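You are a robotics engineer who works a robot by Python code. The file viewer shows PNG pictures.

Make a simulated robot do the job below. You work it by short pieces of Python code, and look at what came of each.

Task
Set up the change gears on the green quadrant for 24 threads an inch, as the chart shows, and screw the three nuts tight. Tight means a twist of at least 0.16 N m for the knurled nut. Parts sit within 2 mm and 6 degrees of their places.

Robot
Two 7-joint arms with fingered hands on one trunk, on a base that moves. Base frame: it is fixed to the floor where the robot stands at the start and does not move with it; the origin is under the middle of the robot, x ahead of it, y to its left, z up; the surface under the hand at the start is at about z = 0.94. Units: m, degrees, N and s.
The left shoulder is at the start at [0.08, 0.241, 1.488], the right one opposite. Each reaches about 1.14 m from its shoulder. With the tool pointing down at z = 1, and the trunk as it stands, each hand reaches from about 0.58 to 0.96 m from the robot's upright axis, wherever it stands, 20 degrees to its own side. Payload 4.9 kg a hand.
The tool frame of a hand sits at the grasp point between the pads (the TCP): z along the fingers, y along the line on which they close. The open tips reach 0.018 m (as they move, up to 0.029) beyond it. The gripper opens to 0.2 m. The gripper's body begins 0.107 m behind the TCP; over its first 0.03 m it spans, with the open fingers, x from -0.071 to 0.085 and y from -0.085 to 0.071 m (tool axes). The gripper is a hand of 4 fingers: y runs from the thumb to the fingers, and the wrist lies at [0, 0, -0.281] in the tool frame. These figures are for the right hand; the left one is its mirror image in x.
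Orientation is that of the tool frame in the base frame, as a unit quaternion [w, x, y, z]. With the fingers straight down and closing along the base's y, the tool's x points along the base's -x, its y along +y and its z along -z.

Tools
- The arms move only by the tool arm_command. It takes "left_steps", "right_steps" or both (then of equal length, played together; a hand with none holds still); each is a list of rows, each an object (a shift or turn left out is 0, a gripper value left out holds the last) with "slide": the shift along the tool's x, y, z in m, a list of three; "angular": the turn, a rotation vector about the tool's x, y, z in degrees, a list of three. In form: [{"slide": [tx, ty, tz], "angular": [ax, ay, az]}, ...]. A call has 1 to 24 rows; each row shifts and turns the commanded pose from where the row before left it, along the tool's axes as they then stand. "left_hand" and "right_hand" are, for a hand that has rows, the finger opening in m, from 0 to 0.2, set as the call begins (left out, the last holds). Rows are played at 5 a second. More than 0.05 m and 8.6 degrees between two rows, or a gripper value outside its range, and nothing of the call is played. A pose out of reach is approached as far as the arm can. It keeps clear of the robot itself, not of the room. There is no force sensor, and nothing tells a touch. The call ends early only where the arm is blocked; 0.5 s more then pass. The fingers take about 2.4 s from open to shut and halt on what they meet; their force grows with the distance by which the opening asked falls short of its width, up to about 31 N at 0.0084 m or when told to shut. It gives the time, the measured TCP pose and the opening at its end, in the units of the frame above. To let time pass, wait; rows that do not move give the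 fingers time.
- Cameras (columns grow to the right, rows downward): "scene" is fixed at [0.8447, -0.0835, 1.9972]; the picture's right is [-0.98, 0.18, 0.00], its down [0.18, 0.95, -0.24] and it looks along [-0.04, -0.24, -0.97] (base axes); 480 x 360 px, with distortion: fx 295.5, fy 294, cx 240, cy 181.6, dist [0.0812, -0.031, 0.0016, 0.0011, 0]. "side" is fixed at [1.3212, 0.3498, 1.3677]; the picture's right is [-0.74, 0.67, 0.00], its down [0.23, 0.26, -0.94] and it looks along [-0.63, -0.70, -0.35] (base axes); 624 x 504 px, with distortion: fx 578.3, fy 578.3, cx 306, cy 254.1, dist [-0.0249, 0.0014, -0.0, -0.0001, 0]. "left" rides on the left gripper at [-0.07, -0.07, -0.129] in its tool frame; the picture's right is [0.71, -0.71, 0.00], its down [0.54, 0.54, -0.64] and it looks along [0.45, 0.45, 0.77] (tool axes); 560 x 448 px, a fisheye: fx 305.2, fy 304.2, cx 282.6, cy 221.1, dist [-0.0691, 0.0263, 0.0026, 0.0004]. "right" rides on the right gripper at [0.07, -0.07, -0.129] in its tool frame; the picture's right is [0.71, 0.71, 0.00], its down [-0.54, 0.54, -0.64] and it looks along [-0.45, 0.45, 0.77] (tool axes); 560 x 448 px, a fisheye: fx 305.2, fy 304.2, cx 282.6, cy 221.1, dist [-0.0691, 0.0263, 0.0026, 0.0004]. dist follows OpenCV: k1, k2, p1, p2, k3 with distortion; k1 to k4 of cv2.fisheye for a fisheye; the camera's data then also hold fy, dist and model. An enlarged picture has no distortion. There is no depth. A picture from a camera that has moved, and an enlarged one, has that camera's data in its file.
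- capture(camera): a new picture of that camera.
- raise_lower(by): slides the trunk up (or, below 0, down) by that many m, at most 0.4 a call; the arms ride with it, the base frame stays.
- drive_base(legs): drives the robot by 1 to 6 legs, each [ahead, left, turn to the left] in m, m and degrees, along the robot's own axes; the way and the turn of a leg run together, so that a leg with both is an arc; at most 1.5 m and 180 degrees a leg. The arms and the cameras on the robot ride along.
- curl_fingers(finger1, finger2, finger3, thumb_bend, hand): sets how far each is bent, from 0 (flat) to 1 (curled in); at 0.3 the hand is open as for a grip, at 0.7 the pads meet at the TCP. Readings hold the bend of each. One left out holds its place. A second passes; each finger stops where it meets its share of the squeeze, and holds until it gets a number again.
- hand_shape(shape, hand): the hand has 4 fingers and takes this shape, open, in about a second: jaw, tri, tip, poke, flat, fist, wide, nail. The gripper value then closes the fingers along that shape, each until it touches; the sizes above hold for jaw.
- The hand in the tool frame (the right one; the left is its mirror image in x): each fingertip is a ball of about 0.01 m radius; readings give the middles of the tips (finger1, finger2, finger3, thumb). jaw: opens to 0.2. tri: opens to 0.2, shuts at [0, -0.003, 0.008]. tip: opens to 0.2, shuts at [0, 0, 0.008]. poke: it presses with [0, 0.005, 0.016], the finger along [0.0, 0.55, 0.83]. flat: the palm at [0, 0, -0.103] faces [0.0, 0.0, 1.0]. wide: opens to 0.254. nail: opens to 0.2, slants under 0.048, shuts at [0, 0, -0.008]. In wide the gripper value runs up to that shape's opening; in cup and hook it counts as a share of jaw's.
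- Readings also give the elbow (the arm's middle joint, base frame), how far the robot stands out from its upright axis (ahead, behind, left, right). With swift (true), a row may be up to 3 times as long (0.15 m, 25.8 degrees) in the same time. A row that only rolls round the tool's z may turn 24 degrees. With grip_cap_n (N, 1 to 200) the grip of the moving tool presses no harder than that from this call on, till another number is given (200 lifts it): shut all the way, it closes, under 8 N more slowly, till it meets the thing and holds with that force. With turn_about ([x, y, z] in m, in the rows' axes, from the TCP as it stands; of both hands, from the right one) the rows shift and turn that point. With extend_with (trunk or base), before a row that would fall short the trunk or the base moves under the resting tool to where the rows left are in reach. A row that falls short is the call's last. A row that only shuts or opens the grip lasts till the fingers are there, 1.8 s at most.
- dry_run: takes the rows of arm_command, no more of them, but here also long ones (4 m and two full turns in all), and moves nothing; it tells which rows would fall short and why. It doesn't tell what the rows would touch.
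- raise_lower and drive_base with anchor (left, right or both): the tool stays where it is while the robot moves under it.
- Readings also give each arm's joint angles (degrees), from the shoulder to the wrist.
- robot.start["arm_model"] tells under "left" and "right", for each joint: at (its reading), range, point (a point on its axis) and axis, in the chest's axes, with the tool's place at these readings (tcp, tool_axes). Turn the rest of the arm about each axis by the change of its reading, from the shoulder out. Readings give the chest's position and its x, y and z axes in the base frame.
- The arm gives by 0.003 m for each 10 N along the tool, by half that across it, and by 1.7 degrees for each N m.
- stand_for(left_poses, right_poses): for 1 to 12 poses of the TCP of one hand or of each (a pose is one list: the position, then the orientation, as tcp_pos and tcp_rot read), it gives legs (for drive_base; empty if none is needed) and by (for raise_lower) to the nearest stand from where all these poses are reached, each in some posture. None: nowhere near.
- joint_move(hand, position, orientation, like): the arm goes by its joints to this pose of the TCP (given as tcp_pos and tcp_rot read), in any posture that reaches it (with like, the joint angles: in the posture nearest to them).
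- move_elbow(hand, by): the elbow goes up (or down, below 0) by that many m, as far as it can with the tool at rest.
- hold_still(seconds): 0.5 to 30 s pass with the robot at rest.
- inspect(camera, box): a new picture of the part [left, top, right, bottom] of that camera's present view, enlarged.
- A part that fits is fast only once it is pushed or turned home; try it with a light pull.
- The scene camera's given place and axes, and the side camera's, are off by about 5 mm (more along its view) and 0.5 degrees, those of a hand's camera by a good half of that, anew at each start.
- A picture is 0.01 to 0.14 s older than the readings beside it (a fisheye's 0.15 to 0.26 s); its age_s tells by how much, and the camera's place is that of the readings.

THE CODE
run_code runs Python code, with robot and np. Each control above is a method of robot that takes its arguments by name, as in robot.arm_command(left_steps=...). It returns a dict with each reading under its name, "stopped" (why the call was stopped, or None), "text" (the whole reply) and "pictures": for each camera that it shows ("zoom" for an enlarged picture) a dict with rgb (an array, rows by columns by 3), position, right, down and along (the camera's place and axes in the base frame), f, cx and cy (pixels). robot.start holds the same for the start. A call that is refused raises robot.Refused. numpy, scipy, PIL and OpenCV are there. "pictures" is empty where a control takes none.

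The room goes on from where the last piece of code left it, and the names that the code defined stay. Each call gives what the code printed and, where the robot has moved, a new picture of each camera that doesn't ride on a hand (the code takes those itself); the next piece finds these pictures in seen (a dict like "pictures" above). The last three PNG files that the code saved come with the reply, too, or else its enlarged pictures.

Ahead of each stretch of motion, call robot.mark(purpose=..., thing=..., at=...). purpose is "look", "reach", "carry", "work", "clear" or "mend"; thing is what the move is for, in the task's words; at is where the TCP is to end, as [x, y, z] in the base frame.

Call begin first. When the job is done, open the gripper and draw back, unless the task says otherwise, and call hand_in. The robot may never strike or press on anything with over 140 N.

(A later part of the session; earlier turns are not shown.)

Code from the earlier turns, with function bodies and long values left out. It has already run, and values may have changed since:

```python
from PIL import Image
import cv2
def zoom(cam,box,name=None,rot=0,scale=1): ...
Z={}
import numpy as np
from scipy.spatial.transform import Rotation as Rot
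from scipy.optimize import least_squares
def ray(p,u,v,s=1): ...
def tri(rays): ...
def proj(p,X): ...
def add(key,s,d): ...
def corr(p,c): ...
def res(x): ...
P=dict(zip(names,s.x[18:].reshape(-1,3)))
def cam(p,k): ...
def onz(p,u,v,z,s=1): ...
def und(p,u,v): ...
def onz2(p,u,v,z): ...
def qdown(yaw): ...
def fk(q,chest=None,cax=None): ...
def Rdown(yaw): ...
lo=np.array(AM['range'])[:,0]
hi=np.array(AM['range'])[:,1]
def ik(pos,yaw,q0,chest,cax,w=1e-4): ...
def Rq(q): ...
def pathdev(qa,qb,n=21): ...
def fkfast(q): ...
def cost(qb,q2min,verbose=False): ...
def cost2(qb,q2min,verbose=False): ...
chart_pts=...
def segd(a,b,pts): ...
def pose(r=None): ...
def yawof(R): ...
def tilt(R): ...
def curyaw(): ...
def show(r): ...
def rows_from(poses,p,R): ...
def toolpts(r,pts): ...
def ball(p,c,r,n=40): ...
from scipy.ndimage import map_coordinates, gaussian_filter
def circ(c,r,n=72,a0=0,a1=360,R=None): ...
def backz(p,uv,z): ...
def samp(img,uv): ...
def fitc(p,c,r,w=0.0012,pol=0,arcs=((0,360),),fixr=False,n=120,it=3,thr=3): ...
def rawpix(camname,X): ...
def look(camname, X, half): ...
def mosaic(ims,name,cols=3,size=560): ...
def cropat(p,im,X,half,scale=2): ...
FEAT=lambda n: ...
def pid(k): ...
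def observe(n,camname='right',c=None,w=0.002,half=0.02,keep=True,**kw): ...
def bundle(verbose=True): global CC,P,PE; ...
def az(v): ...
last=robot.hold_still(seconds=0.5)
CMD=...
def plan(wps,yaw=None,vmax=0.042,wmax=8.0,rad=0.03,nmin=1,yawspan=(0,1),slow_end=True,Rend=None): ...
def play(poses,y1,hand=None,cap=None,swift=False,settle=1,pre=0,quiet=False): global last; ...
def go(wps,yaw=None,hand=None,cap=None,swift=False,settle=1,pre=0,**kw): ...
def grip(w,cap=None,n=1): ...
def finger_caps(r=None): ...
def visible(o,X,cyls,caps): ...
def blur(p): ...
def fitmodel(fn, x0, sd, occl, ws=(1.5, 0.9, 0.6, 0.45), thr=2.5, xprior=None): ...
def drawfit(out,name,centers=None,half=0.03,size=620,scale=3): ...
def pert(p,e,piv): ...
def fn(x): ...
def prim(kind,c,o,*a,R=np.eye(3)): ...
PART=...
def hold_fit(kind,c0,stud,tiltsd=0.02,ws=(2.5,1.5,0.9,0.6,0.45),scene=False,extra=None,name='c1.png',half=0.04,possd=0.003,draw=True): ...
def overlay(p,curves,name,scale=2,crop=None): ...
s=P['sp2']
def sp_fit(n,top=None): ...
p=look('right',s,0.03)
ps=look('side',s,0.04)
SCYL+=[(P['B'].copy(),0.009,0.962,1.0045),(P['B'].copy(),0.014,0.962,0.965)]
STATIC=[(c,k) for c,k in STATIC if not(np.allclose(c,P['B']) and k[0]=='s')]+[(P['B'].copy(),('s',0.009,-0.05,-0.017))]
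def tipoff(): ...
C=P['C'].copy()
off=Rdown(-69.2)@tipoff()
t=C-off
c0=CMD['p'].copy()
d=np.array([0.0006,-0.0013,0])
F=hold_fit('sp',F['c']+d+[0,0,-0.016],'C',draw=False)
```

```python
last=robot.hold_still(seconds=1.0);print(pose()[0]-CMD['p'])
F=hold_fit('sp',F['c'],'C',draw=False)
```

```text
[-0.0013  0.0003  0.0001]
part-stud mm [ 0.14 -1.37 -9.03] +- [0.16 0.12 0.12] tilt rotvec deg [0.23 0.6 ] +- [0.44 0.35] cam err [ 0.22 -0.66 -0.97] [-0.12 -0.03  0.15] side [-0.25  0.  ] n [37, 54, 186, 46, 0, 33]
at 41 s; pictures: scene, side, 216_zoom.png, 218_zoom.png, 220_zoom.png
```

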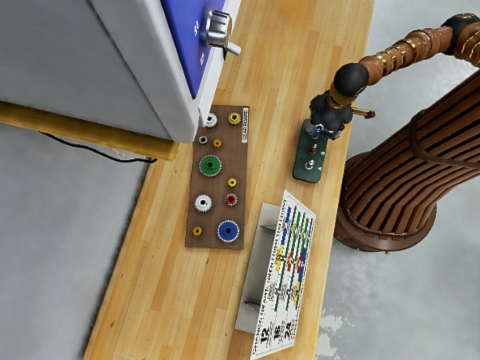

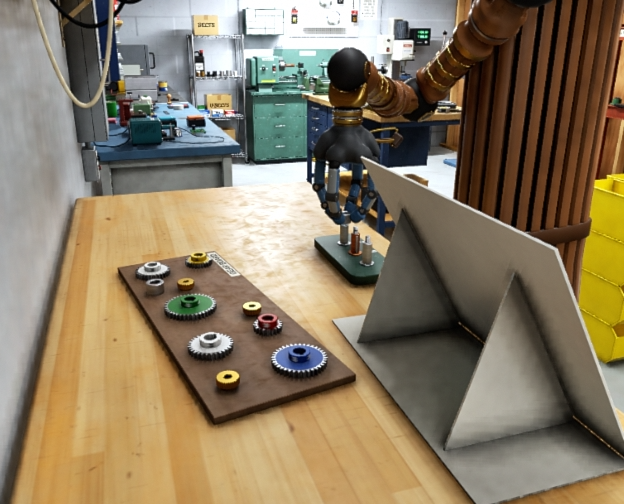

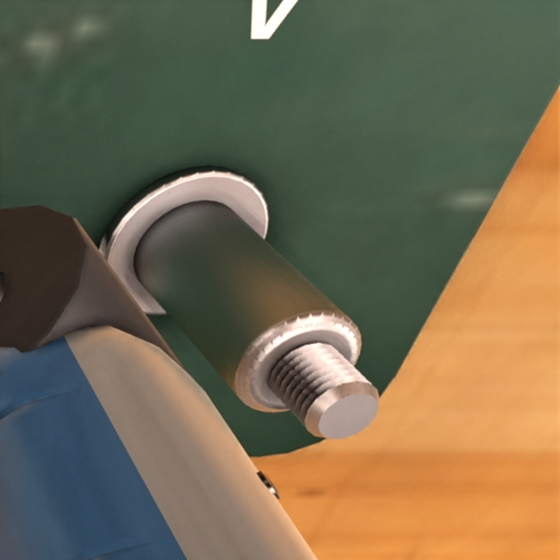

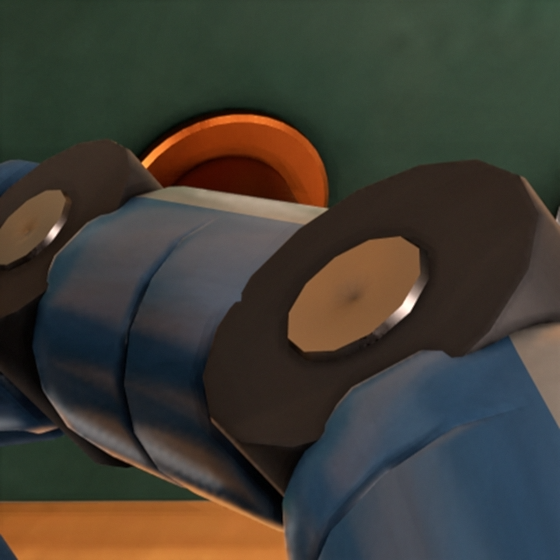

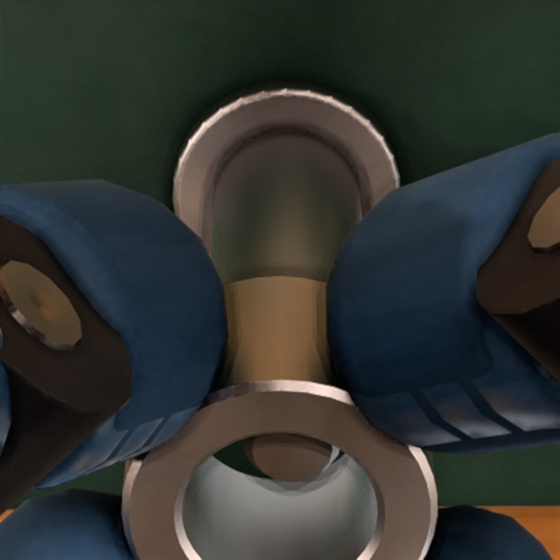

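```python
c0=CMD['p'].copy();d=np.array([-0.0001,0.0013,0])
go([c0+d+[0,0,-0.002],c0+d+[0,0,-0.0448]],vmax=0.007,rad=0.002,settle=1)
print((np.array(last['right_fingertips'])*1000).round(1).tolist())
F=hold_fit('sp',P['C']+[0,0,-0.0537],'C',draw=False,ws=(1.2,0.8,0.5));drawfit(F['out'][:3],'c1.png',size=800)
```

```text
10 rows t 42.9 pos [ 0.4907 -0.454   0.9875] err [-1.6  1.   0.3] rot err [ 0.09 -0.48 -0.28] w 0.0237 q [9.3, -54.3, 67.0, 135.5, 49.6, -100.7, 0.8] elbow [0.0937, -0.579, 1.2156]
[[20.6, -0.3, 7.9], [-0.8, 23.8, 7.0], [-21.9, 1.3, 8.4], [0.4, -19.3, 7.9]]
part-stud mm [  0.65  -0.74 -53.71] +- [0.27 0.13 0.21] tilt rotvec deg [-0.02  0.55] +- [0.7  0.76] cam err [ 1.35 -1.32 -0.  ] [-0.13  0.04 -0.01] side [-0.26 -0.02] n [20, 31, 200, 52, 1, 42]
at 43 s; pictures: scene, side, c1.png
```

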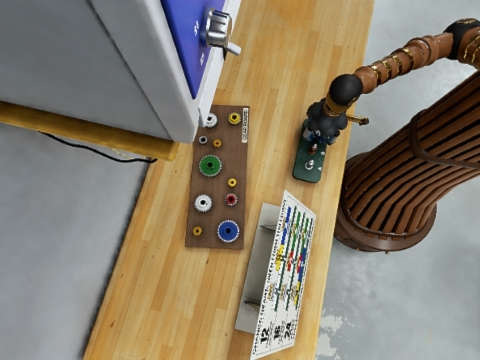

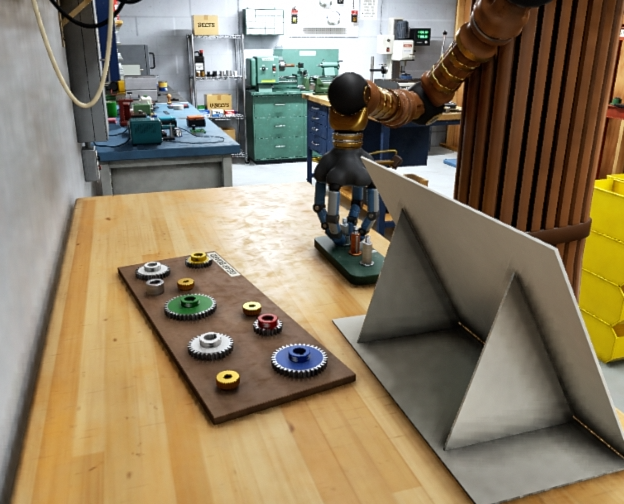

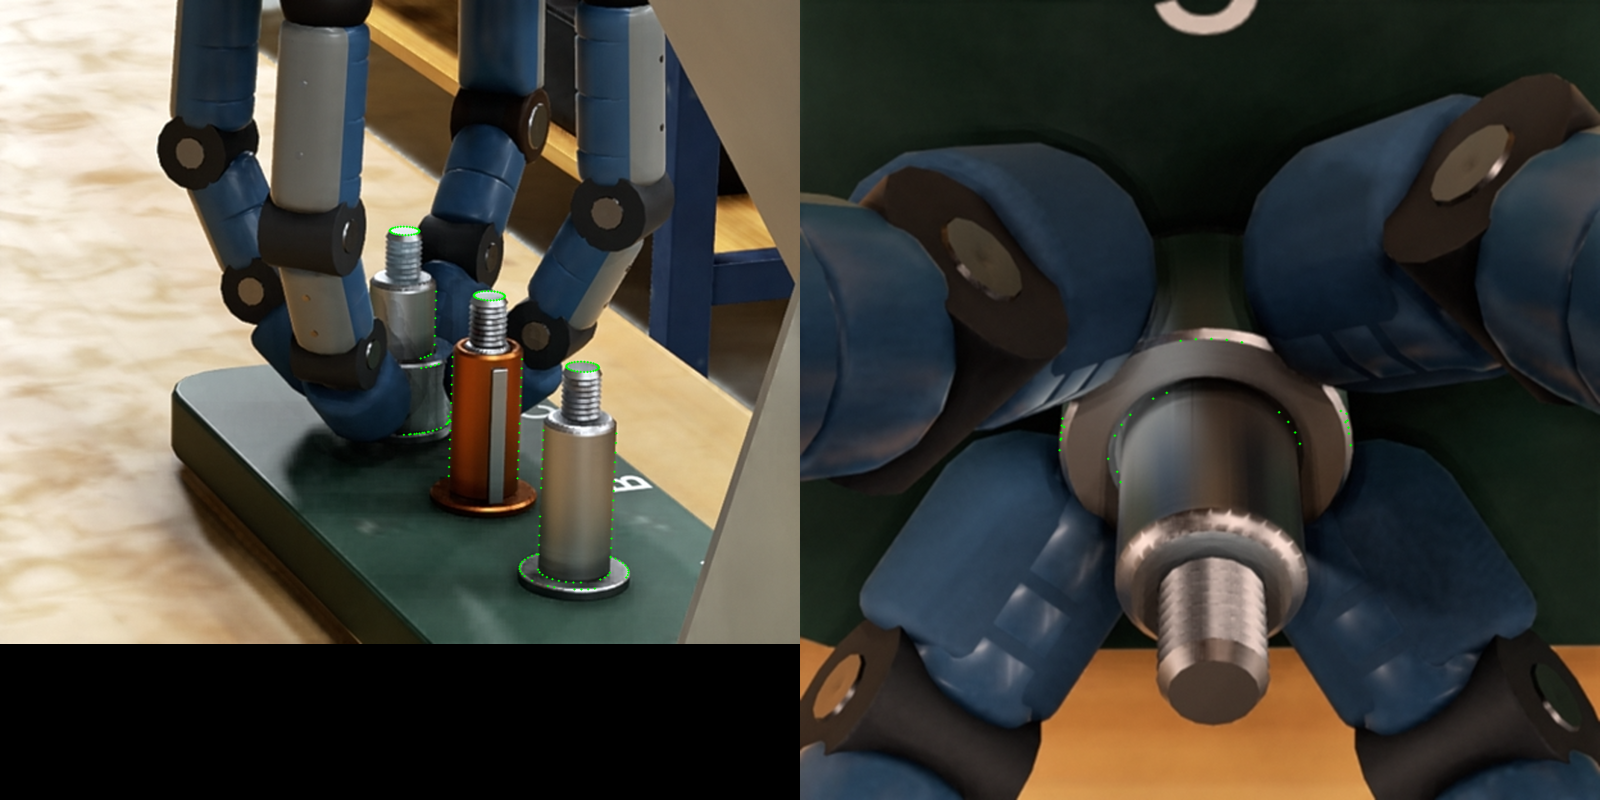

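```python
ch=np.array(last['chest position']);cax=np.array(last['chest axes']).T;print(ch)
qn=np.array(last['right_joint angles']);print(fk(qn,ch,cax)[0],pose()[0],fk(qn,ch,cax)[2][3],last['right_elbow'])
def ik2(pos,yaw,q2,ch,q0=np.array([-60,-56,90,90,60,-95,-60.])):
    def f(q):
        p,R,pts=fk(q,ch,cax);return np.r_[p-pos,0.3*Rot.from_matrix(R@Rdown(yaw).T).as_rotvec(),1e-4*(q[1]-q2)]
    s=least_squares(f,q0,bounds=(lo,hi));return s.x,np.linalg.norm(s.fun[:6]),fk(s.x,ch,cax)[2]
for dz in [0,0.05,0.08]:
  for n,z in [('g36',0.98),('g36',1.04),('n3',0.975),('g20',0.98),('sp1',0.975)]:
    for q2 in [-55,-64]:
        q,e,pts=ik2(np.r_[P[n][:2],z],23,q2,ch+[0,0,dz])
        print(dz,n,z,q.round(0),round(e,4),'elbow',pts[3].round(2),'chart',round(segd(pts[3],pts[5],chart_pts),3))
```

```text
[-0.0268 -0.2455  1.491 ]
[ 0.489  -0.4593  0.9909] [ 0.4907 -0.454   0.9875] [ 0.0927 -0.58    1.2168] [0.0937, -0.579, 1.2156]
0 g36 0.98 [-73. -55. 101.  85.  54. -96. -69.] 0.0 elbow [ 0.55 -0.43  1.24] chart 0.079
0 g36 0.98 [-72. -64.  90.  85.  64. -88. -64.] 0.0 elbow [ 0.57 -0.45  1.3 ] chart 0.104
0 g36 1.04 [ -74.  -55.  108.   89.   53. -104.  -69.] 0.0 elbow [ 0.55 -0.43  1.25] chart 0.103
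0 g36 1.04 [-72. -64.  97.  89.  64. -95. -64.] 0.0 elbow [ 0.57 -0.46  1.3 ] chart 0.132
0 n3 0.975 [-88. -55. 122.  59.  44. -94. -86.] 0.0 elbow [ 0.59 -0.35  1.25] chart 0.084
0 n3 0.975 [-84. -64. 101.  59.  62. -86. -80.] 0.0 elbow [ 0.61 -0.38  1.3 ] chart 0.123
0 g20 0.98 [-59. -55.  96.  91.  55. -96. -75.] 0.0 elbow [ 0.49 -0.5   1.24] chart 0.128
0 g20 0.98 [-59. -64.  87.  91.  64. -88. -70.] 0.0 elbow [ 0.51 -0.53  1.29] chart 0.14
0 sp1 0.975 [ -57.  -55.  114.   66.   48.  -95. -108.] 0.0 elbow [ 0.49 -0.52  1.25] chart 0.29
0 sp1 0.975 [ -54.  -64.   98.   66.   63.  -86. -102.] 0.0 elbow [ 0.49 -0.55  1.3 ] chart 0.31
0.05 g36 0.98 [-73. -55.  96.  81.  55. -89. -69.] 0.0 elbow [ 0.55 -0.43  1.29] chart 0.092
0.05 g36 0.98 [-73. -64.  84.  81.  65. -81. -64.] 0.0 elbow [ 0.57 -0.45  1.34] chart 0.116
0.05 g36 1.04 [-73. -55. 102.  85.  54. -97. -69.] 0.0 elbow [ 0.55 -0.43  1.29] chart 0.121
0.05 g36 1.04 [-72. -64.  91.  85.  64. -89. -64.] 0.0 elbow [ 0.57 -0.45  1.35] chart 0.147
0.05 n3 0.975 [-89. -55. 117.  53.  47. -88. -87.] 0.0 elbow [ 0.59 -0.34  1.3 ] chart 0.103
0.05 n3 0.975 [-86. -64.  96.  53.  66. -79. -81.] 0.0 elbow [ 0.61 -0.37  1.35] chart 0.14
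0.05 g20 0.98 [-59. -55.  91.  87.  55. -90. -75.] 0.0 elbow [ 0.49 -0.5   1.29] chart 0.132
0.05 g20 0.98 [-60. -64.  81.  87.  64. -81. -70.] 0.0 elbow [ 0.52 -0.52  1.34] chart 0.143
0.05 sp1 0.975 [ -57.  -55.  109.   61.   51.  -88. -108.] 0.0 elbow [ 0.49 -0.51  1.3 ] chart 0.292
0.05 sp1 0.975 [ -55.  -64.   92.   61.   66.  -80. -103.] 0.0 elbow [ 0.5  -0.54  1.35] chart 0.311
0.08 g36 0.98 [-74. -55.  93.  78.  55. -85. -70.] 0.0 elbow [ 0.55 -0.42  1.32] chart 0.1
0.08 g36 0.98 [-74. -64.  81.  78.  66. -77. -65.] 0.0 elbow [ 0.58 -0.44  1.37] chart 0.123
0.08 g36 1.04 [-73. -55.  99.  83.  54. -93. -69.] 0.0 elbow [ 0.55 -0.43  1.32] chart 0.131
0.08 g36 1.04 [-72. -64.  88.  83.  64. -85. -64.] 0.0 elbow [ 0.57 -0.45  1.37] chart 0.156
0.08 n3 0.975 [-90. -55. 115.  49.  49. -83. -88.] 0.0 elbow [ 0.59 -0.33  1.33] chart 0.116
0.08 n3 0.975 [-87. -64.  92.  49.  69. -75. -82.] 0.0 elbow [ 0.61 -0.35  1.38] chart 0.15
0.08 g20 0.98 [-59. -55.  88.  85.  55. -86. -75.] 0.0 elbow [ 0.49 -0.5   1.31] chart 0.135
0.08 g20 0.98 [-61. -64.  78.  85.  65. -77. -70.] 0.0 elbow [ 0.52 -0.52  1.37] chart 0.146
0.08 sp1 0.975 [ -58.  -55.  107.   57.   52.  -84. -109.] 0.0 elbow [ 0.49 -0.51  1.33] chart 0.293
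0.08 sp1 0.975 [ -57.  -64.   89.   57.   68.  -75. -104.] 0.0 elbow [ 0.51 -0.54  1.37] chart 0.312
at 43 s; pictures: none, as the robot has not moved
```

```python
c0=CMD['p'].copy()
robot.mark(purpose='clear',thing='spacer for C',at=[c0[0],c0[1],c0[2]+0.065])
grip(0.05)
pb=pose()[0];last=robot.raise_lower(by=0.065);print(pose()[0]-pb,last['chest position'],last['right_joint angles'])
CMD['p']=CMD['p']+[0,0,0.065]
g=P['g36']
robot.mark(purpose='reach',thing='36 gear',at=[g[0],g[1],0.981])
go([(0.66,-0.44,1.075),(0.85,-0.36,1.065),(g[0],g[1]-0.01,1.04),(g[0],g[1],1.015)],yaw=23.3,rad=0.08,yawspan=(0.05,0.75),settle=3)
r=robot.capture(camera='right');Image.fromarray(r['pictures']['right']['rgb']).resize((1120,896)).save('c3.png')
```

```text
1 rows t 44.3 pos [ 0.4905 -0.4558  0.9846] err [-1.8 -0.8 -2.6] rot err [ 0.19 -0.13 -0.28] w 0.0489 q [9.3, -54.2, 66.7, 135.3, 49.5, -100.6, 0.7] elbow [0.0931, -0.5765, 1.2143]
tips [[33.8, -0.1, 8.4], [-0.7, 35.3, 8.3], [-34.9, 1.0, 8.9], [0.1, -34.3, 7.6]]
[-0.0006  0.0015  0.0636] [-0.026, -0.2446, 1.5521] [9.0, -54.7, 66.9, 135.6, 49.9, -100.5, 1.2]
23 rows t 50.4 pos [ 0.8688 -0.1674  1.0136] err [ 0.  -0.  -1.4] rot err [ 0.05 -0.22 -0.12] w 0.049 q [-71.2, -55.3, 96.9, 84.5, 54.7, -92.1, -68.7] elbow [0.5445, -0.4374, 1.3061]
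at 50 s; pictures: scene, side, c3.png
```

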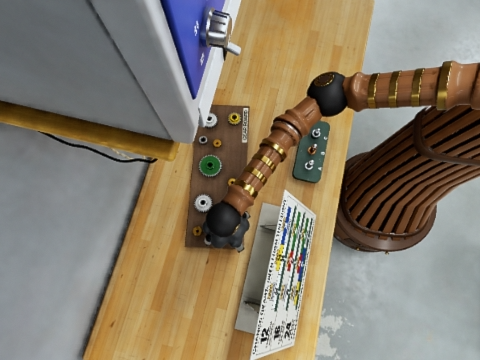

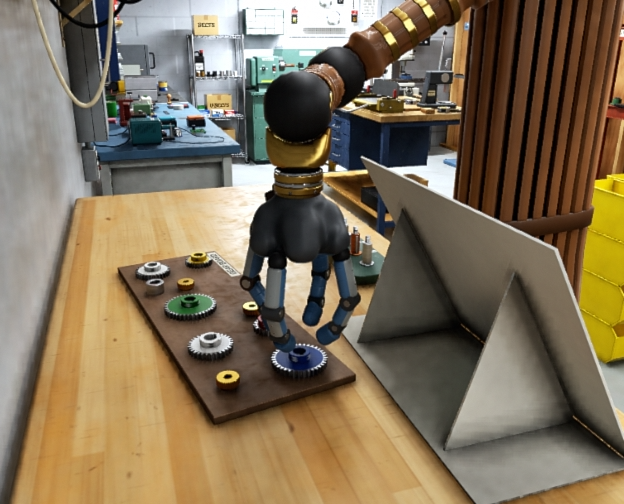

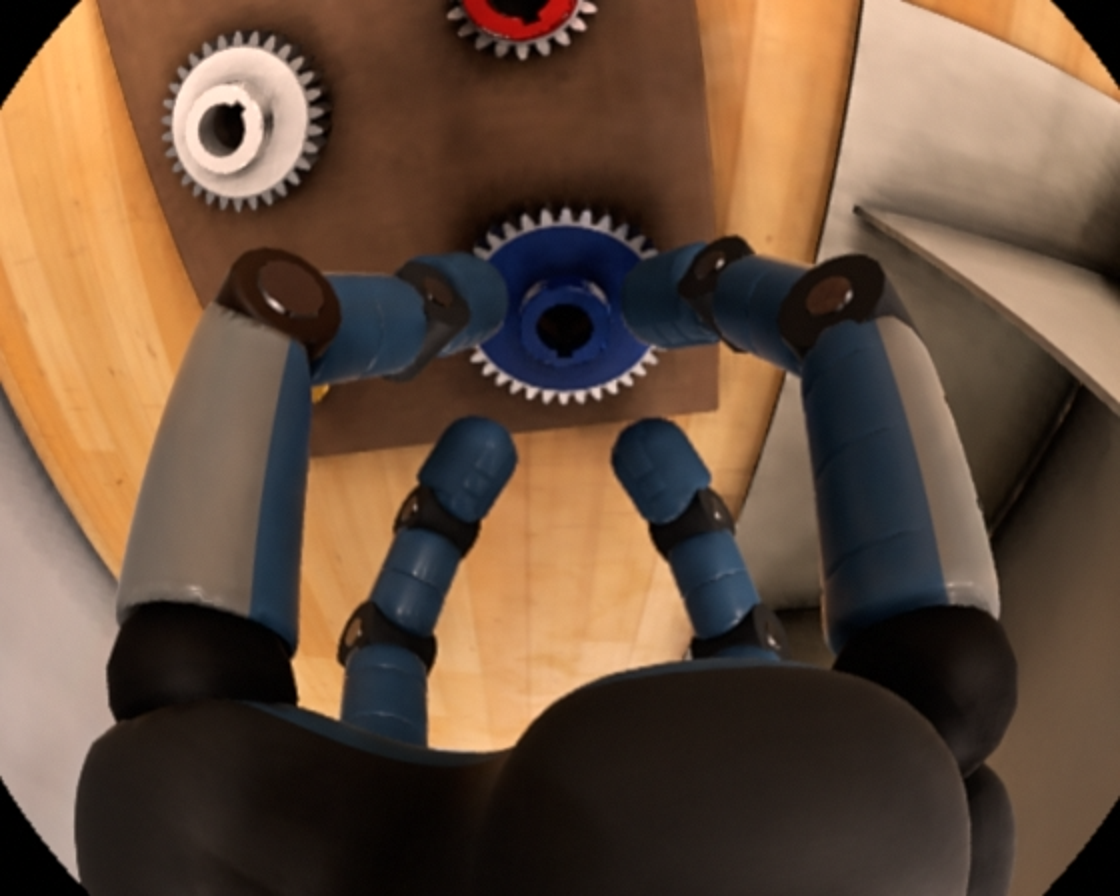

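```python
def rectify(p,c,half,res=0.0001):
    n=int(half/res);gx=np.arange(-n,n+1)*res
    X=np.stack([c[0]+gx[None,:]+0*gx[:,None],c[1]-gx[:,None]+0*gx[None,:],np.full((len(gx),len(gx)),c[2])],-1)
    uv=proj(p,X.reshape(-1,3)).reshape(len(gx),len(gx),2).astype(np.float32)
    return cv2.remap(np.ascontiguousarray(p['rgb']),uv[...,0],uv[...,1],cv2.INTER_CUBIC)
def tooth_phase(p,c,N,cyls=(),caps=None,R=np.eye(3),arcs=None):
    # c: centre of the toothed top face; returns angle of a tooth centre (deg, mod 360/N)
    t=np.radians(np.arange(0,360,0.1));acc=0;out=[]
    for dr in (0.0,0.0005,0.001):
        r=N*0.001+dr;X=c+np.stack([r*np.cos(t),r*np.sin(t),0*t],1)@R.T;uv=proj(p,X);H,W=p['rgb'].shape[:2]
        ok=visible(p['position'],X,cyls,finger_caps() if caps is None else caps)&(uv[:,0]>2)&(uv[:,0]<W-3)&(uv[:,1]>2)&(uv[:,1]<H-3)
        if arcs is not None: ok&=np.any([((np.degrees(t)-a)%360)<(b_-a) for a,b_ in arcs],0)
        I=samp(blur(p),uv).min(1);L=int(round(3600/N));k=np.ones(L)/L
        cc=lambda v:np.convolve(np.r_[v[-L:],v,v[:L]],k,'same')[L:-L]
        full=cc(ok.astype(float))>0.999;m=cc(I);z=cc((I-m)*np.exp(1j*N*t))
        z=np.where(full,z/(abs(z)+3),0);out.append(z)
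    z=sum(out);ph=np.degrees(np.angle(z.sum()))/N
    loc=[(a,round(float(np.degrees(np.angle(z[a*10:a*10+300].sum()*np.exp(-1j*np.radians(ph)*N)))/N),2)) for a in range(0,360,30) if abs(z[a*10:a*10+300]).sum()>60]
    return ph%(360/N),loc
def keyway(p,c,a0,R=np.eye(3)):
    t=np.arange(a0-40,a0+40,0.1);res=[]
    for r in (0.0099,0.0103,0.0107):
        X=c+np.stack([r*np.cos(np.radians(t)),r*np.sin(np.radians(t)),0*t],1)@R.T
        I=samp(blur(p),proj(p,X)).mean(1);gr=np.gradient(gaussian_filter(I,5))
        i0=gr[:400].argmin();i1=400+gr[400:].argmax();res.append(((t[i0]+t[i1])/2,np.radians(t[i1]-t[i0])*r*1000))
    return np.array(res).round(2)
p=look('right',g,0.045)
f=fitc(look('right',g,0.02),g,0.0092,w=0.002,pol=1,thr=1);print(f['c']-g,f['r'],f['mad'])
cg=f['c'];print('keyway',keyway(look('right',g,0.02),cg,68))
print('teeth',tooth_phase(p,cg-[0,0,0.01],36))
pt=cam(Z['t_b3'],'t');print('teeth scene',tooth_phase(pt,g-[0,0,0.01],36,caps=[]),keyway(pt,g,68))
for n,key,N,a in [('g20','t_b3',20,88),('g24','t_b1',24,88),('g40','t_b2',40,88)]:
    pt=cam(Z[key],'t');print(n,tooth_phase(pt,P[n]-[0,0,0.01],N,caps=[]),keyway(pt,P[n],a).tolist())
ims=[np.clip(rectify(look('right',g,0.02),cg,0.018)*2.5,0,255).astype(np.uint8),rectify(p,cg-[0,0,0.01],0.042)]
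mosaic(ims,'c1.png',2,700)
```

```text
[0.0004 0.001  0.    ] 0.009327337712372553 0.01492312478753189
keyway [[67.9   4.98]
 [67.8   4.96]
 [67.8   4.97]]
teeth (np.float64(7.748723354470746), [(0, -0.06), (30, -0.04), (60, -0.04), (90, 0.01), (120, 0.06), (180, 0.34), (210, 0.27), (240, -0.06), (270, -0.23)])
teeth scene (np.float64(7.720957263026323), [(0, -0.1), (30, -0.05), (60, -0.02), (90, 0.06), (120, 0.07), (150, 0.07), (180, 0.01), (210, 0.02), (240, 0.0), (270, 0.02), (300, -0.02), (330, -0.07)]) [[68.15  5.06]
 [66.7   4.82]
 [67.1   4.86]]
g20 (np.float64(15.107421656189441), [(0, 0.15), (30, 0.14), (60, -0.04), (90, -0.12), (120, -0.18), (150, -0.12), (180, -0.2), (210, -0.22), (240, -0.02), (270, 0.13), (300, 0.2), (330, 0.28)]) [[87.0, 4.73], [86.6, 4.75], [86.65, 4.91]]
g24 (np.float64(13.461712349709638), [(0, -0.14), (30, -0.11), (60, -0.11), (90, -0.09), (120, -0.05), (150, 0.05), (180, -0.01), (210, 0.02), (240, 0.18), (270, 0.19), (300, 0.08), (330, -0.0)]) [[88.9, 4.87], [88.4, 5.07], [88.45, 5.17]]
g40 (np.float64(0.4305245640594694), [(0, -0.08), (30, -0.06), (60, 0.02), (90, 0.09), (120, 0.11), (150, 0.05), (180, 0.05), (210, 0.02), (240, -0.04), (270, -0.02), (300, -0.05), (330, -0.09)]) [[91.4, 4.35], [91.3, 4.49], [92.35, 5.06]]
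at 50 s; pictures: c1.png
```

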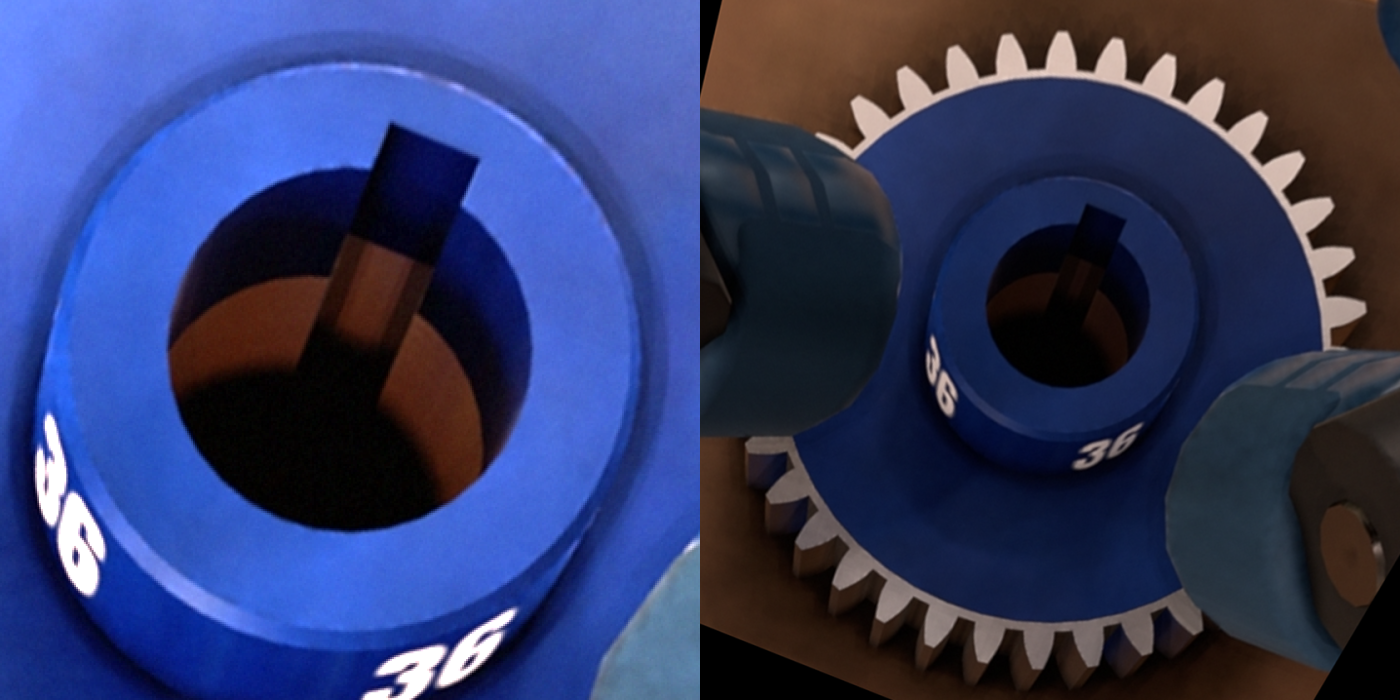

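```python
ps=look('side',P['B']-[0,0,0.03],0.03);pt=look('scene',P['B']-[0,0,0.03],0.03)
def keyfit(ps,pt,a0,zlo=-0.05,name='c1.png'):
    def fn(x):
        a=np.radians(x[0]);e=np.array([np.cos(a),np.sin(a),0]);t=np.array([-e[1],e[0],0]);z=np.array([0,0,1.])
        it=[]
        for p,dx in ((ps,np.array([-0.68,0.73,0])*x[3]),(pt,np.array([0.91,-0.41,0])*x[4])):
            c=P['B']+dx;zs=np.linspace(zlo,-0.021,16)
            X=[c+e*x[1]+t*s*x[2]/2+z*h for s in(1,-1) for h in zs]
            it.append((p,np.array(X),np.tile(z,(len(X),1))))
            it.append((p,*prim('s',c,p['position'],0.009,zlo,-0.017)))
        return it
    x,e,out=fitmodel(fn,[a0,0.0113,0.004,0.0002,0],[5,0.0002,0.0003,0.0005,0.0005],lambda p,X,x:np.ones(len(X),bool),ws=(0.9,0.6,0.5))
    print('key az',x[0].round(2),'+-',e[0].round(2),(x[1:]*1000).round(2));drawfit(out,name,P['B']-[0,0,0.03],0.03,700,5);return x[0]
ka=keyfit(ps,pt,60)
```

```text
key az 60.34 +- 0.57 [11.3   3.94  0.39 -0.37]
at 50 s; pictures: c1.png
```

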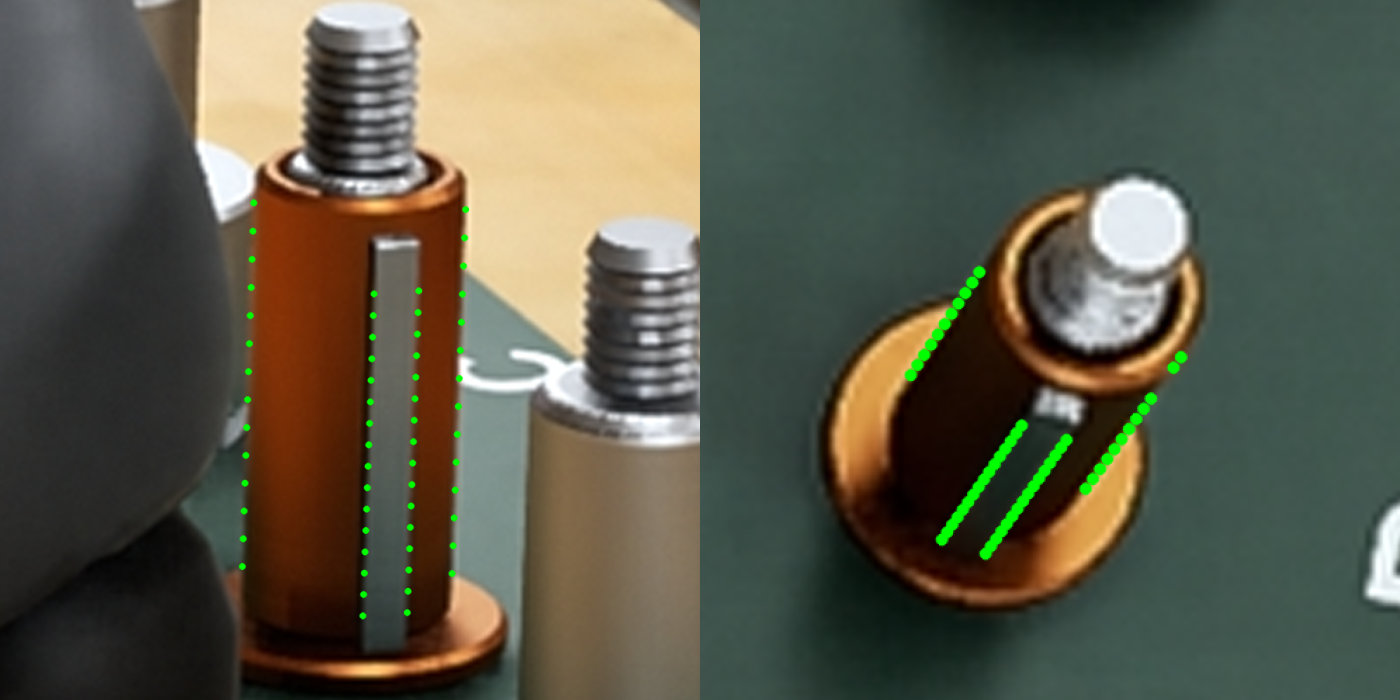

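```python
go([(cg[0],cg[1]-0.0005,0.9815)],yaw=25.5,nmin=4,settle=2)
print((np.array(last['right_fingertips'])*1000).round(1).tolist())
ps=look('side',g,0.05);overlay(ps,[circ(g,0.0143,48)]+[(ball(ps,c,0.01),(255,0,0)) for c in toolpts(last,last['right_fingertips'])],'c1.png')
p=look('right',g,0.045);f=fitc(look('right',g,0.02),g,0.0093,w=0.002,pol=1,thr=1);pp,RR=pose();print('hub in tool',(RR.T@(f['c']-pp)*1000).round(2));overlay(p,[circ(f['c'],0.0143,48)],'c2.png');
```

```text
6 rows t 51.7 pos [ 0.8683 -0.1676  0.9809] err [-0.9 -0.7 -0.6] rot err [-0.04 -0.36 -0.32] w 0.0493 q [-71.7, -54.2, 95.1, 81.8, 53.7, -88.9, -71.5] elbow [0.5423, -0.4337, 1.2954]
[[33.8, -0.1, 8.4], [-0.7, 35.3, 8.3], [-33.1, -0.2, 7.9], [0.1, -34.3, 7.6]]
hub in tool [-1.2   1.37  8.99]
at 52 s; pictures: scene, side, c1.png, c2.png
```

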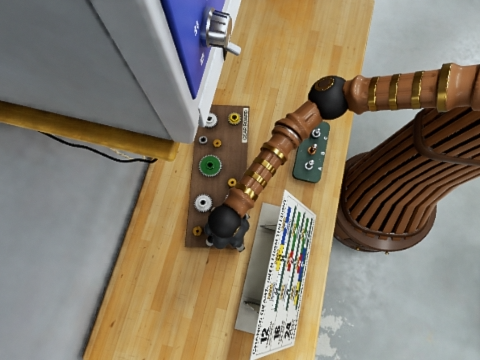

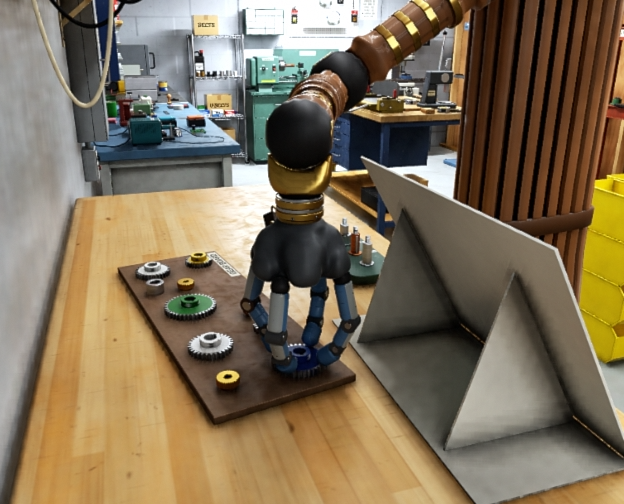

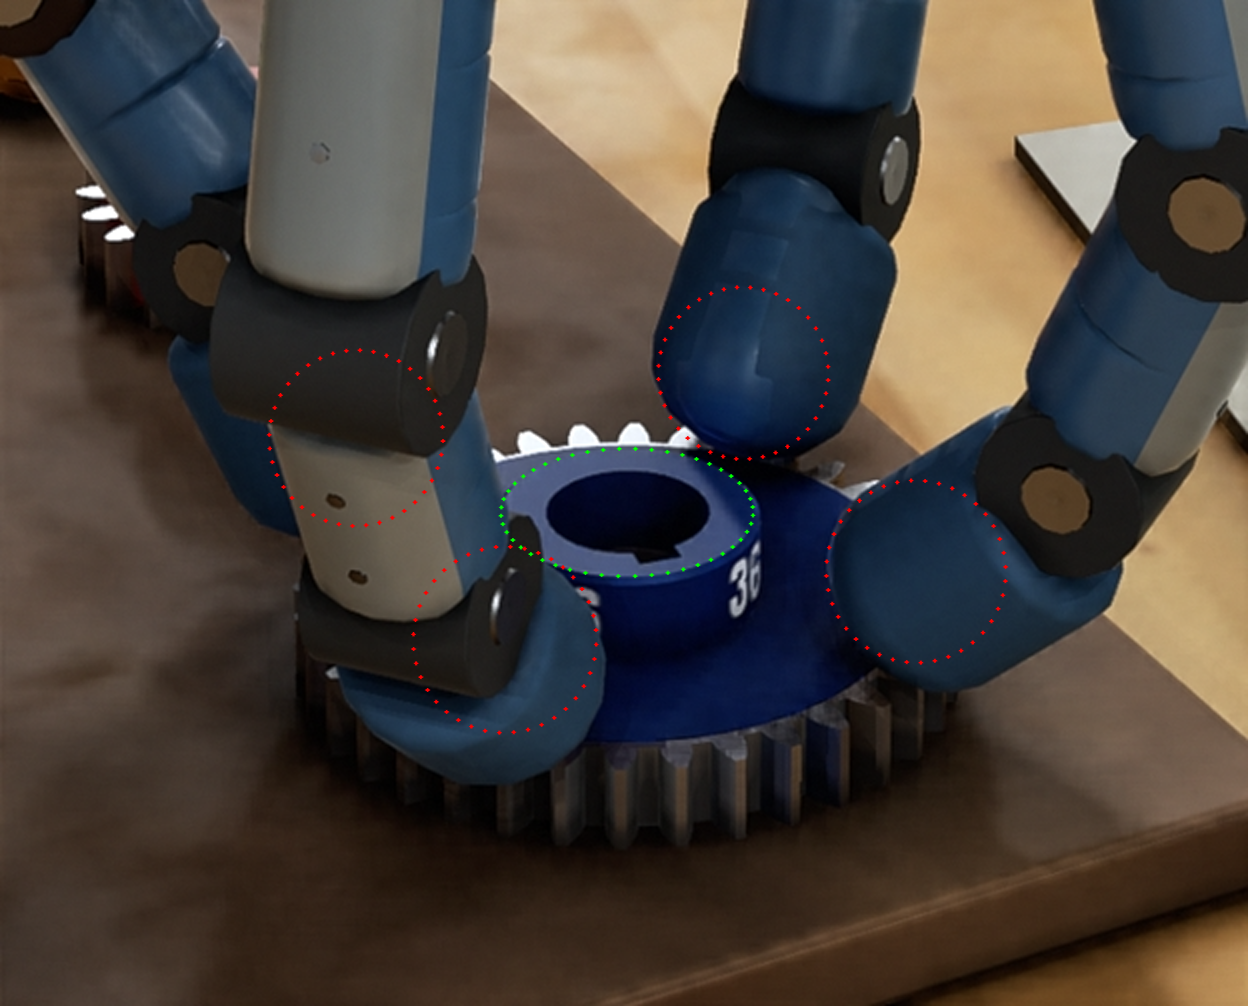

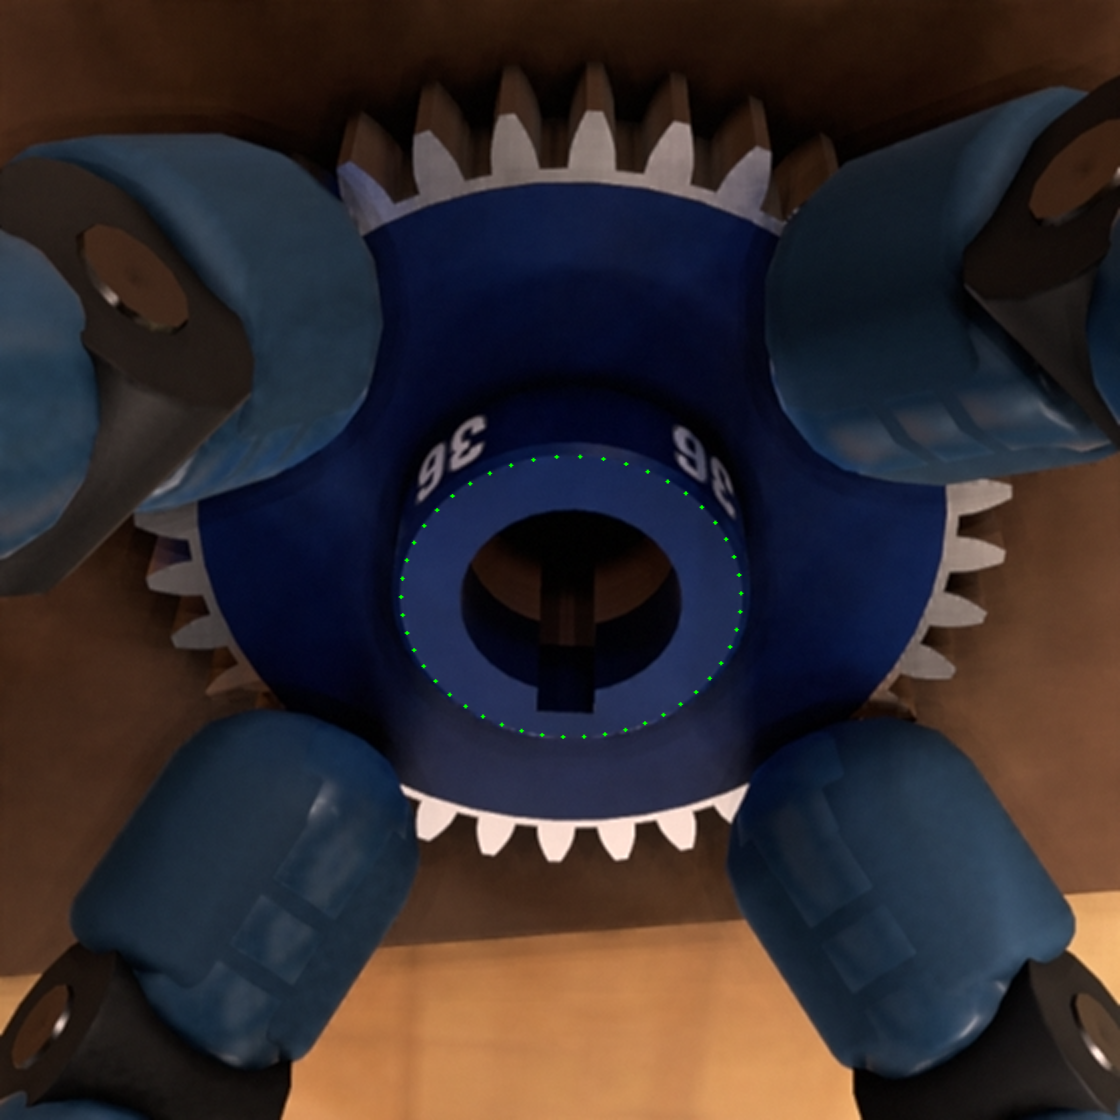

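```python
GR={}
for n,key,N in [('g36','t_b3',36),('g20','t_b3',20),('g24','t_b1',24),('g40','t_b2',40)]:
    pt=cam(Z[key],'t');f=fitc(pt,P[n]-[0,0,0.01],N*0.001-0.0032,w=0.0008,pol=0,arcs=((0,180),) if N==20 else ((0,360),));print(n,f['r'],f['mad'],(f['c']-P[n])*1000)
def gear_model(N):
    rp=N*0.001-0.0033
    return dict(pr=[('c',rp,0.01,'all',120),('c',0.00925,0.02,'all',60),('c',0.0149,0.0194,'far',40)],cy=[(rp,0,0.01),(0.015,0.01,0.0195)],h=0.02,N=N,rp=rp)
for N in (36,20,24,40): PART['g%d'%N]=gear_model(N)
def part_fit(kind,c0,pics,tiltsd=0.02,possd=0.003,ws=(2,1.2,0.7,0.45),free_r=False,cyls=(),thr=1.5):
    M=PART[kind];c0=np.array(c0,float);caps=finger_caps()
    def fn(x):
        c=c0+x[:3];R=Rot.from_rotvec([x[3],x[4],0]).as_matrix();c=c+np.array([0,0,M['h']/2])-R@[0,0,M['h']/2];it=[]
        for q in pics:
            L=[prim(k[0],c,q['position'],k[1]+(x[5] if i==0 else 0),*k[2:],R=R) for i,k in enumerate(M['pr'])];it.append((q,np.vstack([l[0] for l in L]),np.vstack([l[1] for l in L])))
        return it
    def occl(p,X,x):
        c=c0+x[:3];return visible(p['position'],X,list(cyls)+[(c,r,c[2]+a,c[2]+b_) for r,a,b_ in M['cy']],caps)
    x,e,out=fitmodel(fn,np.zeros(6),[possd]*3+[tiltsd]*2+[0.001 if free_r else 1e-6],occl,ws=ws,thr=thr)
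    c=c0+x[:3];print(kind,'c',c,'d',(x[:3]*1000).round(2),'+-',(e[:3]*1000).round(2),'tilt',np.degrees(x[3:5]).round(2),'dr',round(x[5]*1000,2),'n',[int(o[2].sum()) for o in out])
    return dict(c=c,tilt=x[3:5],out=out)
def intool(c):
    pp,RR=pose();return RR.T@(c-pp)
G=part_fit('g36',g-[0,0,0.02],[p],tiltsd=0.003,free_r=False);print(intool(G['c']+[0,0,0.02])*1000)
G=part_fit('g36',g-[0,0,0.02],[ps],tiltsd=0.001,possd=0.0005,free_r=True);drawfit(G['out'],'c1.png',size=900)
```

```text
g36 0.032405839161742715 0.10020699903470764 [  0.013   -0.0896 -10.    ]
g20 0.016533799807033636 0.10831272893635155 [  0.057   -0.0002 -10.    ]
g24 0.02140626563163752 0.136063362421477 [ -0.0285   0.0633 -10.    ]
g40 0.0364241066761153 0.11277164507838416 [  0.006   -0.1094 -10.    ]
g36 c [ 0.8688 -0.166   0.9522] d [0.02 1.38 0.27] +- [0.04 0.1  0.15] tilt [0.13 0.06] dr -0.0 n [126]
[-1.0647  1.2734  8.7154]
g36 c [ 0.8687 -0.1673  0.9519] d [-0.1   0.05 -0.02] +- [0.28 0.32 0.25] tilt [0.   0.01] dr -0.06 n [93]
at 52 s; pictures: c1.png
```

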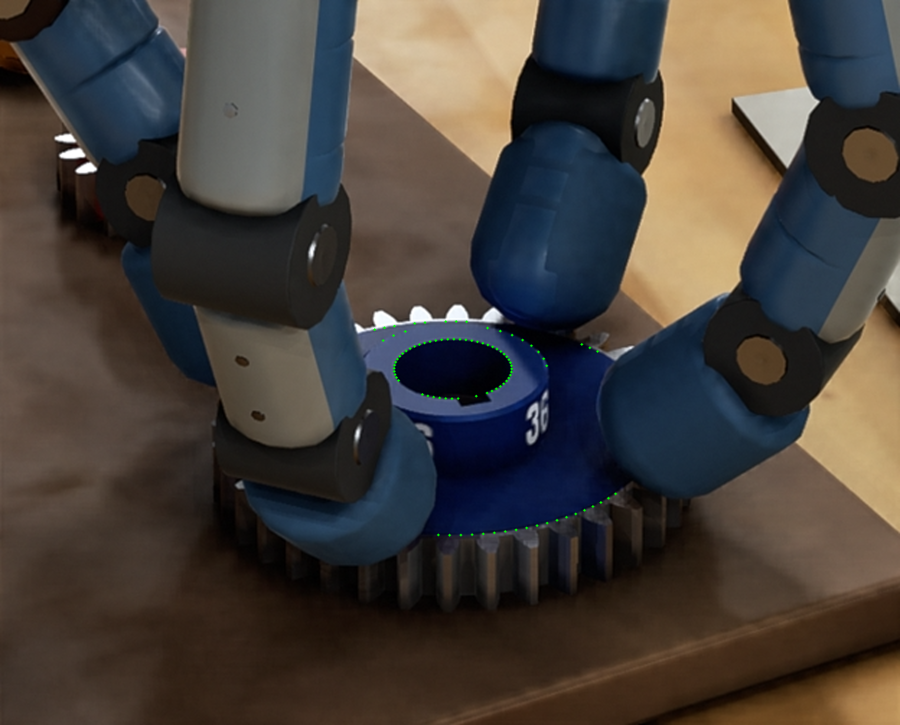

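```python
def gear_model(N):
    rp=N*0.001-0.00335
    return dict(pr=[('c',rp,0.01,'all',120),('c',0.00925,0.02,'all',60)],cy=[(rp,0,0.01),(0.015,0.01,0.0195)],h=0.02,N=N,rp=rp)
for N in (36,20,24,40): PART['g%d'%N]=gear_model(N)
grip(0.0,cap=25)
ps=look('side',g,0.05);p=look('right',g,0.045)
G=part_fit('g36',g-[0,0,0.02],[p],tiltsd=0.02);print(intool(G['c']+[0,0,0.02])*1000);G2=part_fit('g36',g-[0,0,0.02],[ps],tiltsd=0.02,possd=0.001)
drawfit(G['out']+G2['out'],'c1.png',size=800)
```

```text
1 rows t 52.4 pos [ 0.8685 -0.1676  0.981 ] err [-0.7 -0.7 -0.5] rot err [-0.04 -0.36 -0.32] w 0.0334 q [-71.7, -54.3, 95.1, 81.7, 53.7, -88.9, -71.5] elbow [0.5423, -0.4337, 1.2954]
tips [[27.3, -0.3, 7.1], [-0.3, 26.8, 8.3], [-27.2, -0.6, 8.6], [-0.5, -25.9, 8.5]]
g36 c [ 0.8691 -0.1662  0.9524] d [0.35 1.18 0.52] +- [0.06 0.13 0.19] tilt [0.17 0.08] dr -0.0 n [91]
[-1.1009  1.025   8.5676]
g36 c [ 0.8686 -0.1674  0.9518] d [-0.17 -0.02 -0.11] +- [0.56 0.64 0.49] tilt [0.   0.16] dr -0.0 n [63]
at 52 s; pictures: scene, side, c1.png
```

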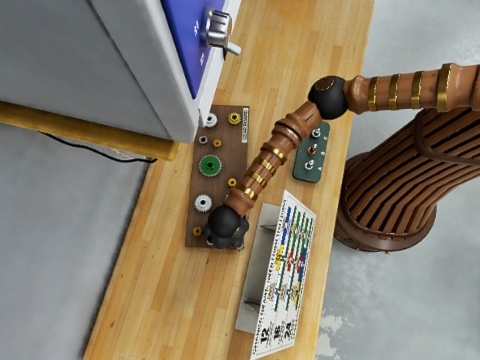

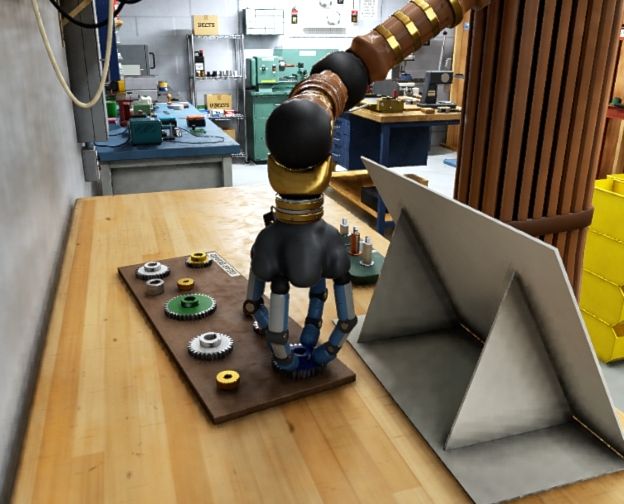

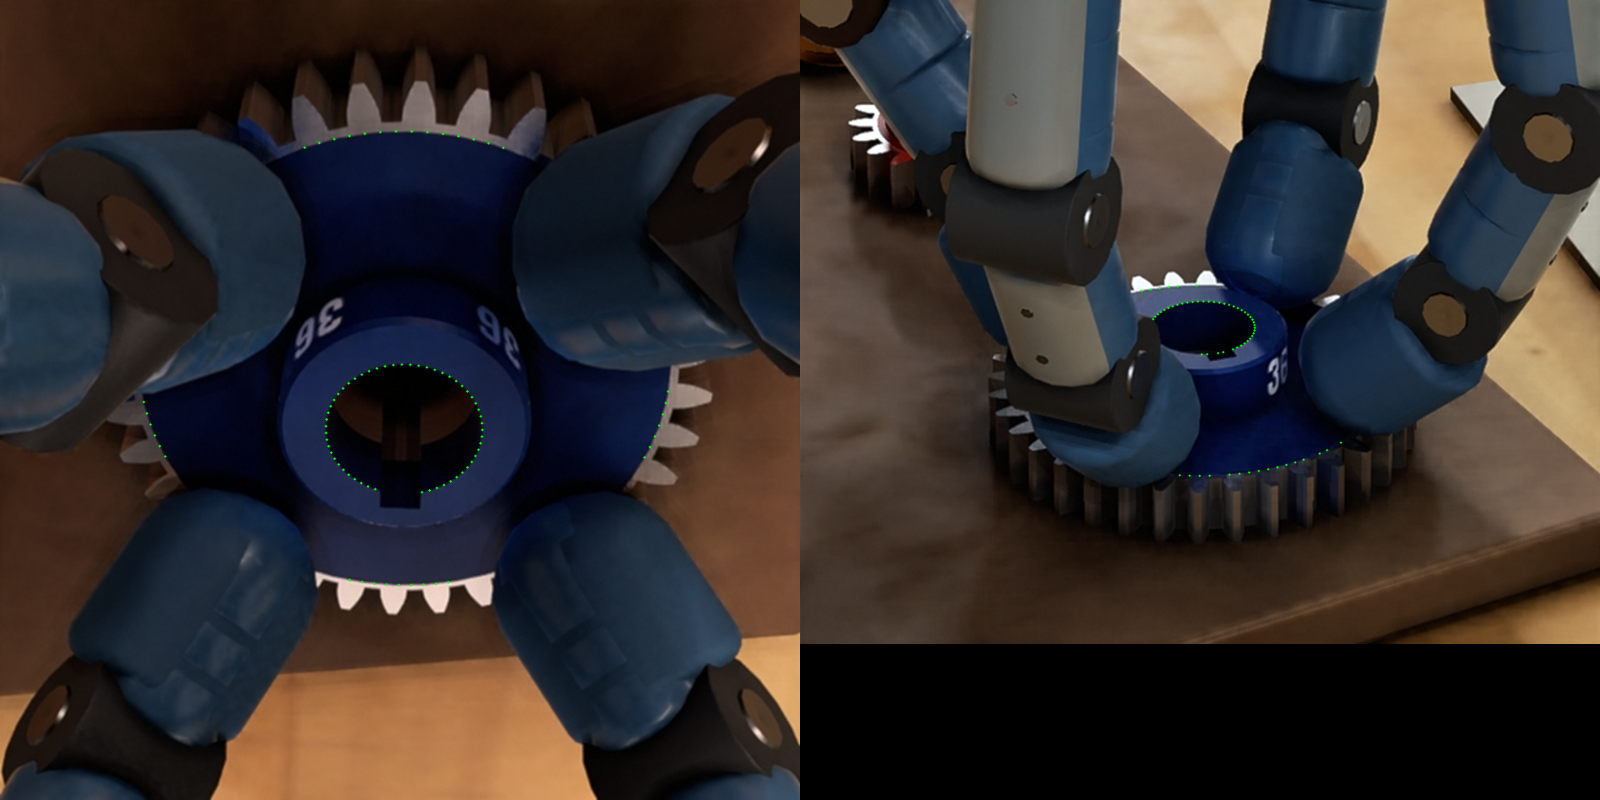

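```python
last=robot.hold_still(seconds=1.0);print((pose()[0]-CMD['p'])*1000,last['right_width'],(np.array(last['right_fingertips'])*1000).round(1).tolist())
ps=look('side',g,0.05);p=look('right',g,0.045)
G=part_fit('g36',g-[0,0,0.02],[p],tiltsd=0.02);print(intool(G['c']+[0,0,0.02])*1000);G2=part_fit('g36',g-[0,0,0.02],[ps],tiltsd=0.02,possd=0.001)
drawfit(G['out']+G2['out'],'c1.png',size=800)
```

```text
[-1.5038 -0.032   2.9   ] 0.0253 [[17.3, -1.9, 4.5], [-0.4, 15.8, 5.0], [-17.5, -0.2, 4.8], [0.0, -14.2, 4.4]]
g36 c [ 0.8672 -0.1654  0.949 ] d [-1.57  2.03 -2.92] +- [0.28 0.52 0.87] tilt [-0.61 -0.29] dr -0.0 n [17]
[-0.0866  1.6767 15.4056]
g36 c [ 0.869  -0.1684  0.9519] d [ 0.24 -1.03  0.02] +- [0.48 0.6  0.52] tilt [-0.09  0.32] dr -0.0 n [66]
at 53 s; pictures: scene, side, c1.png
```

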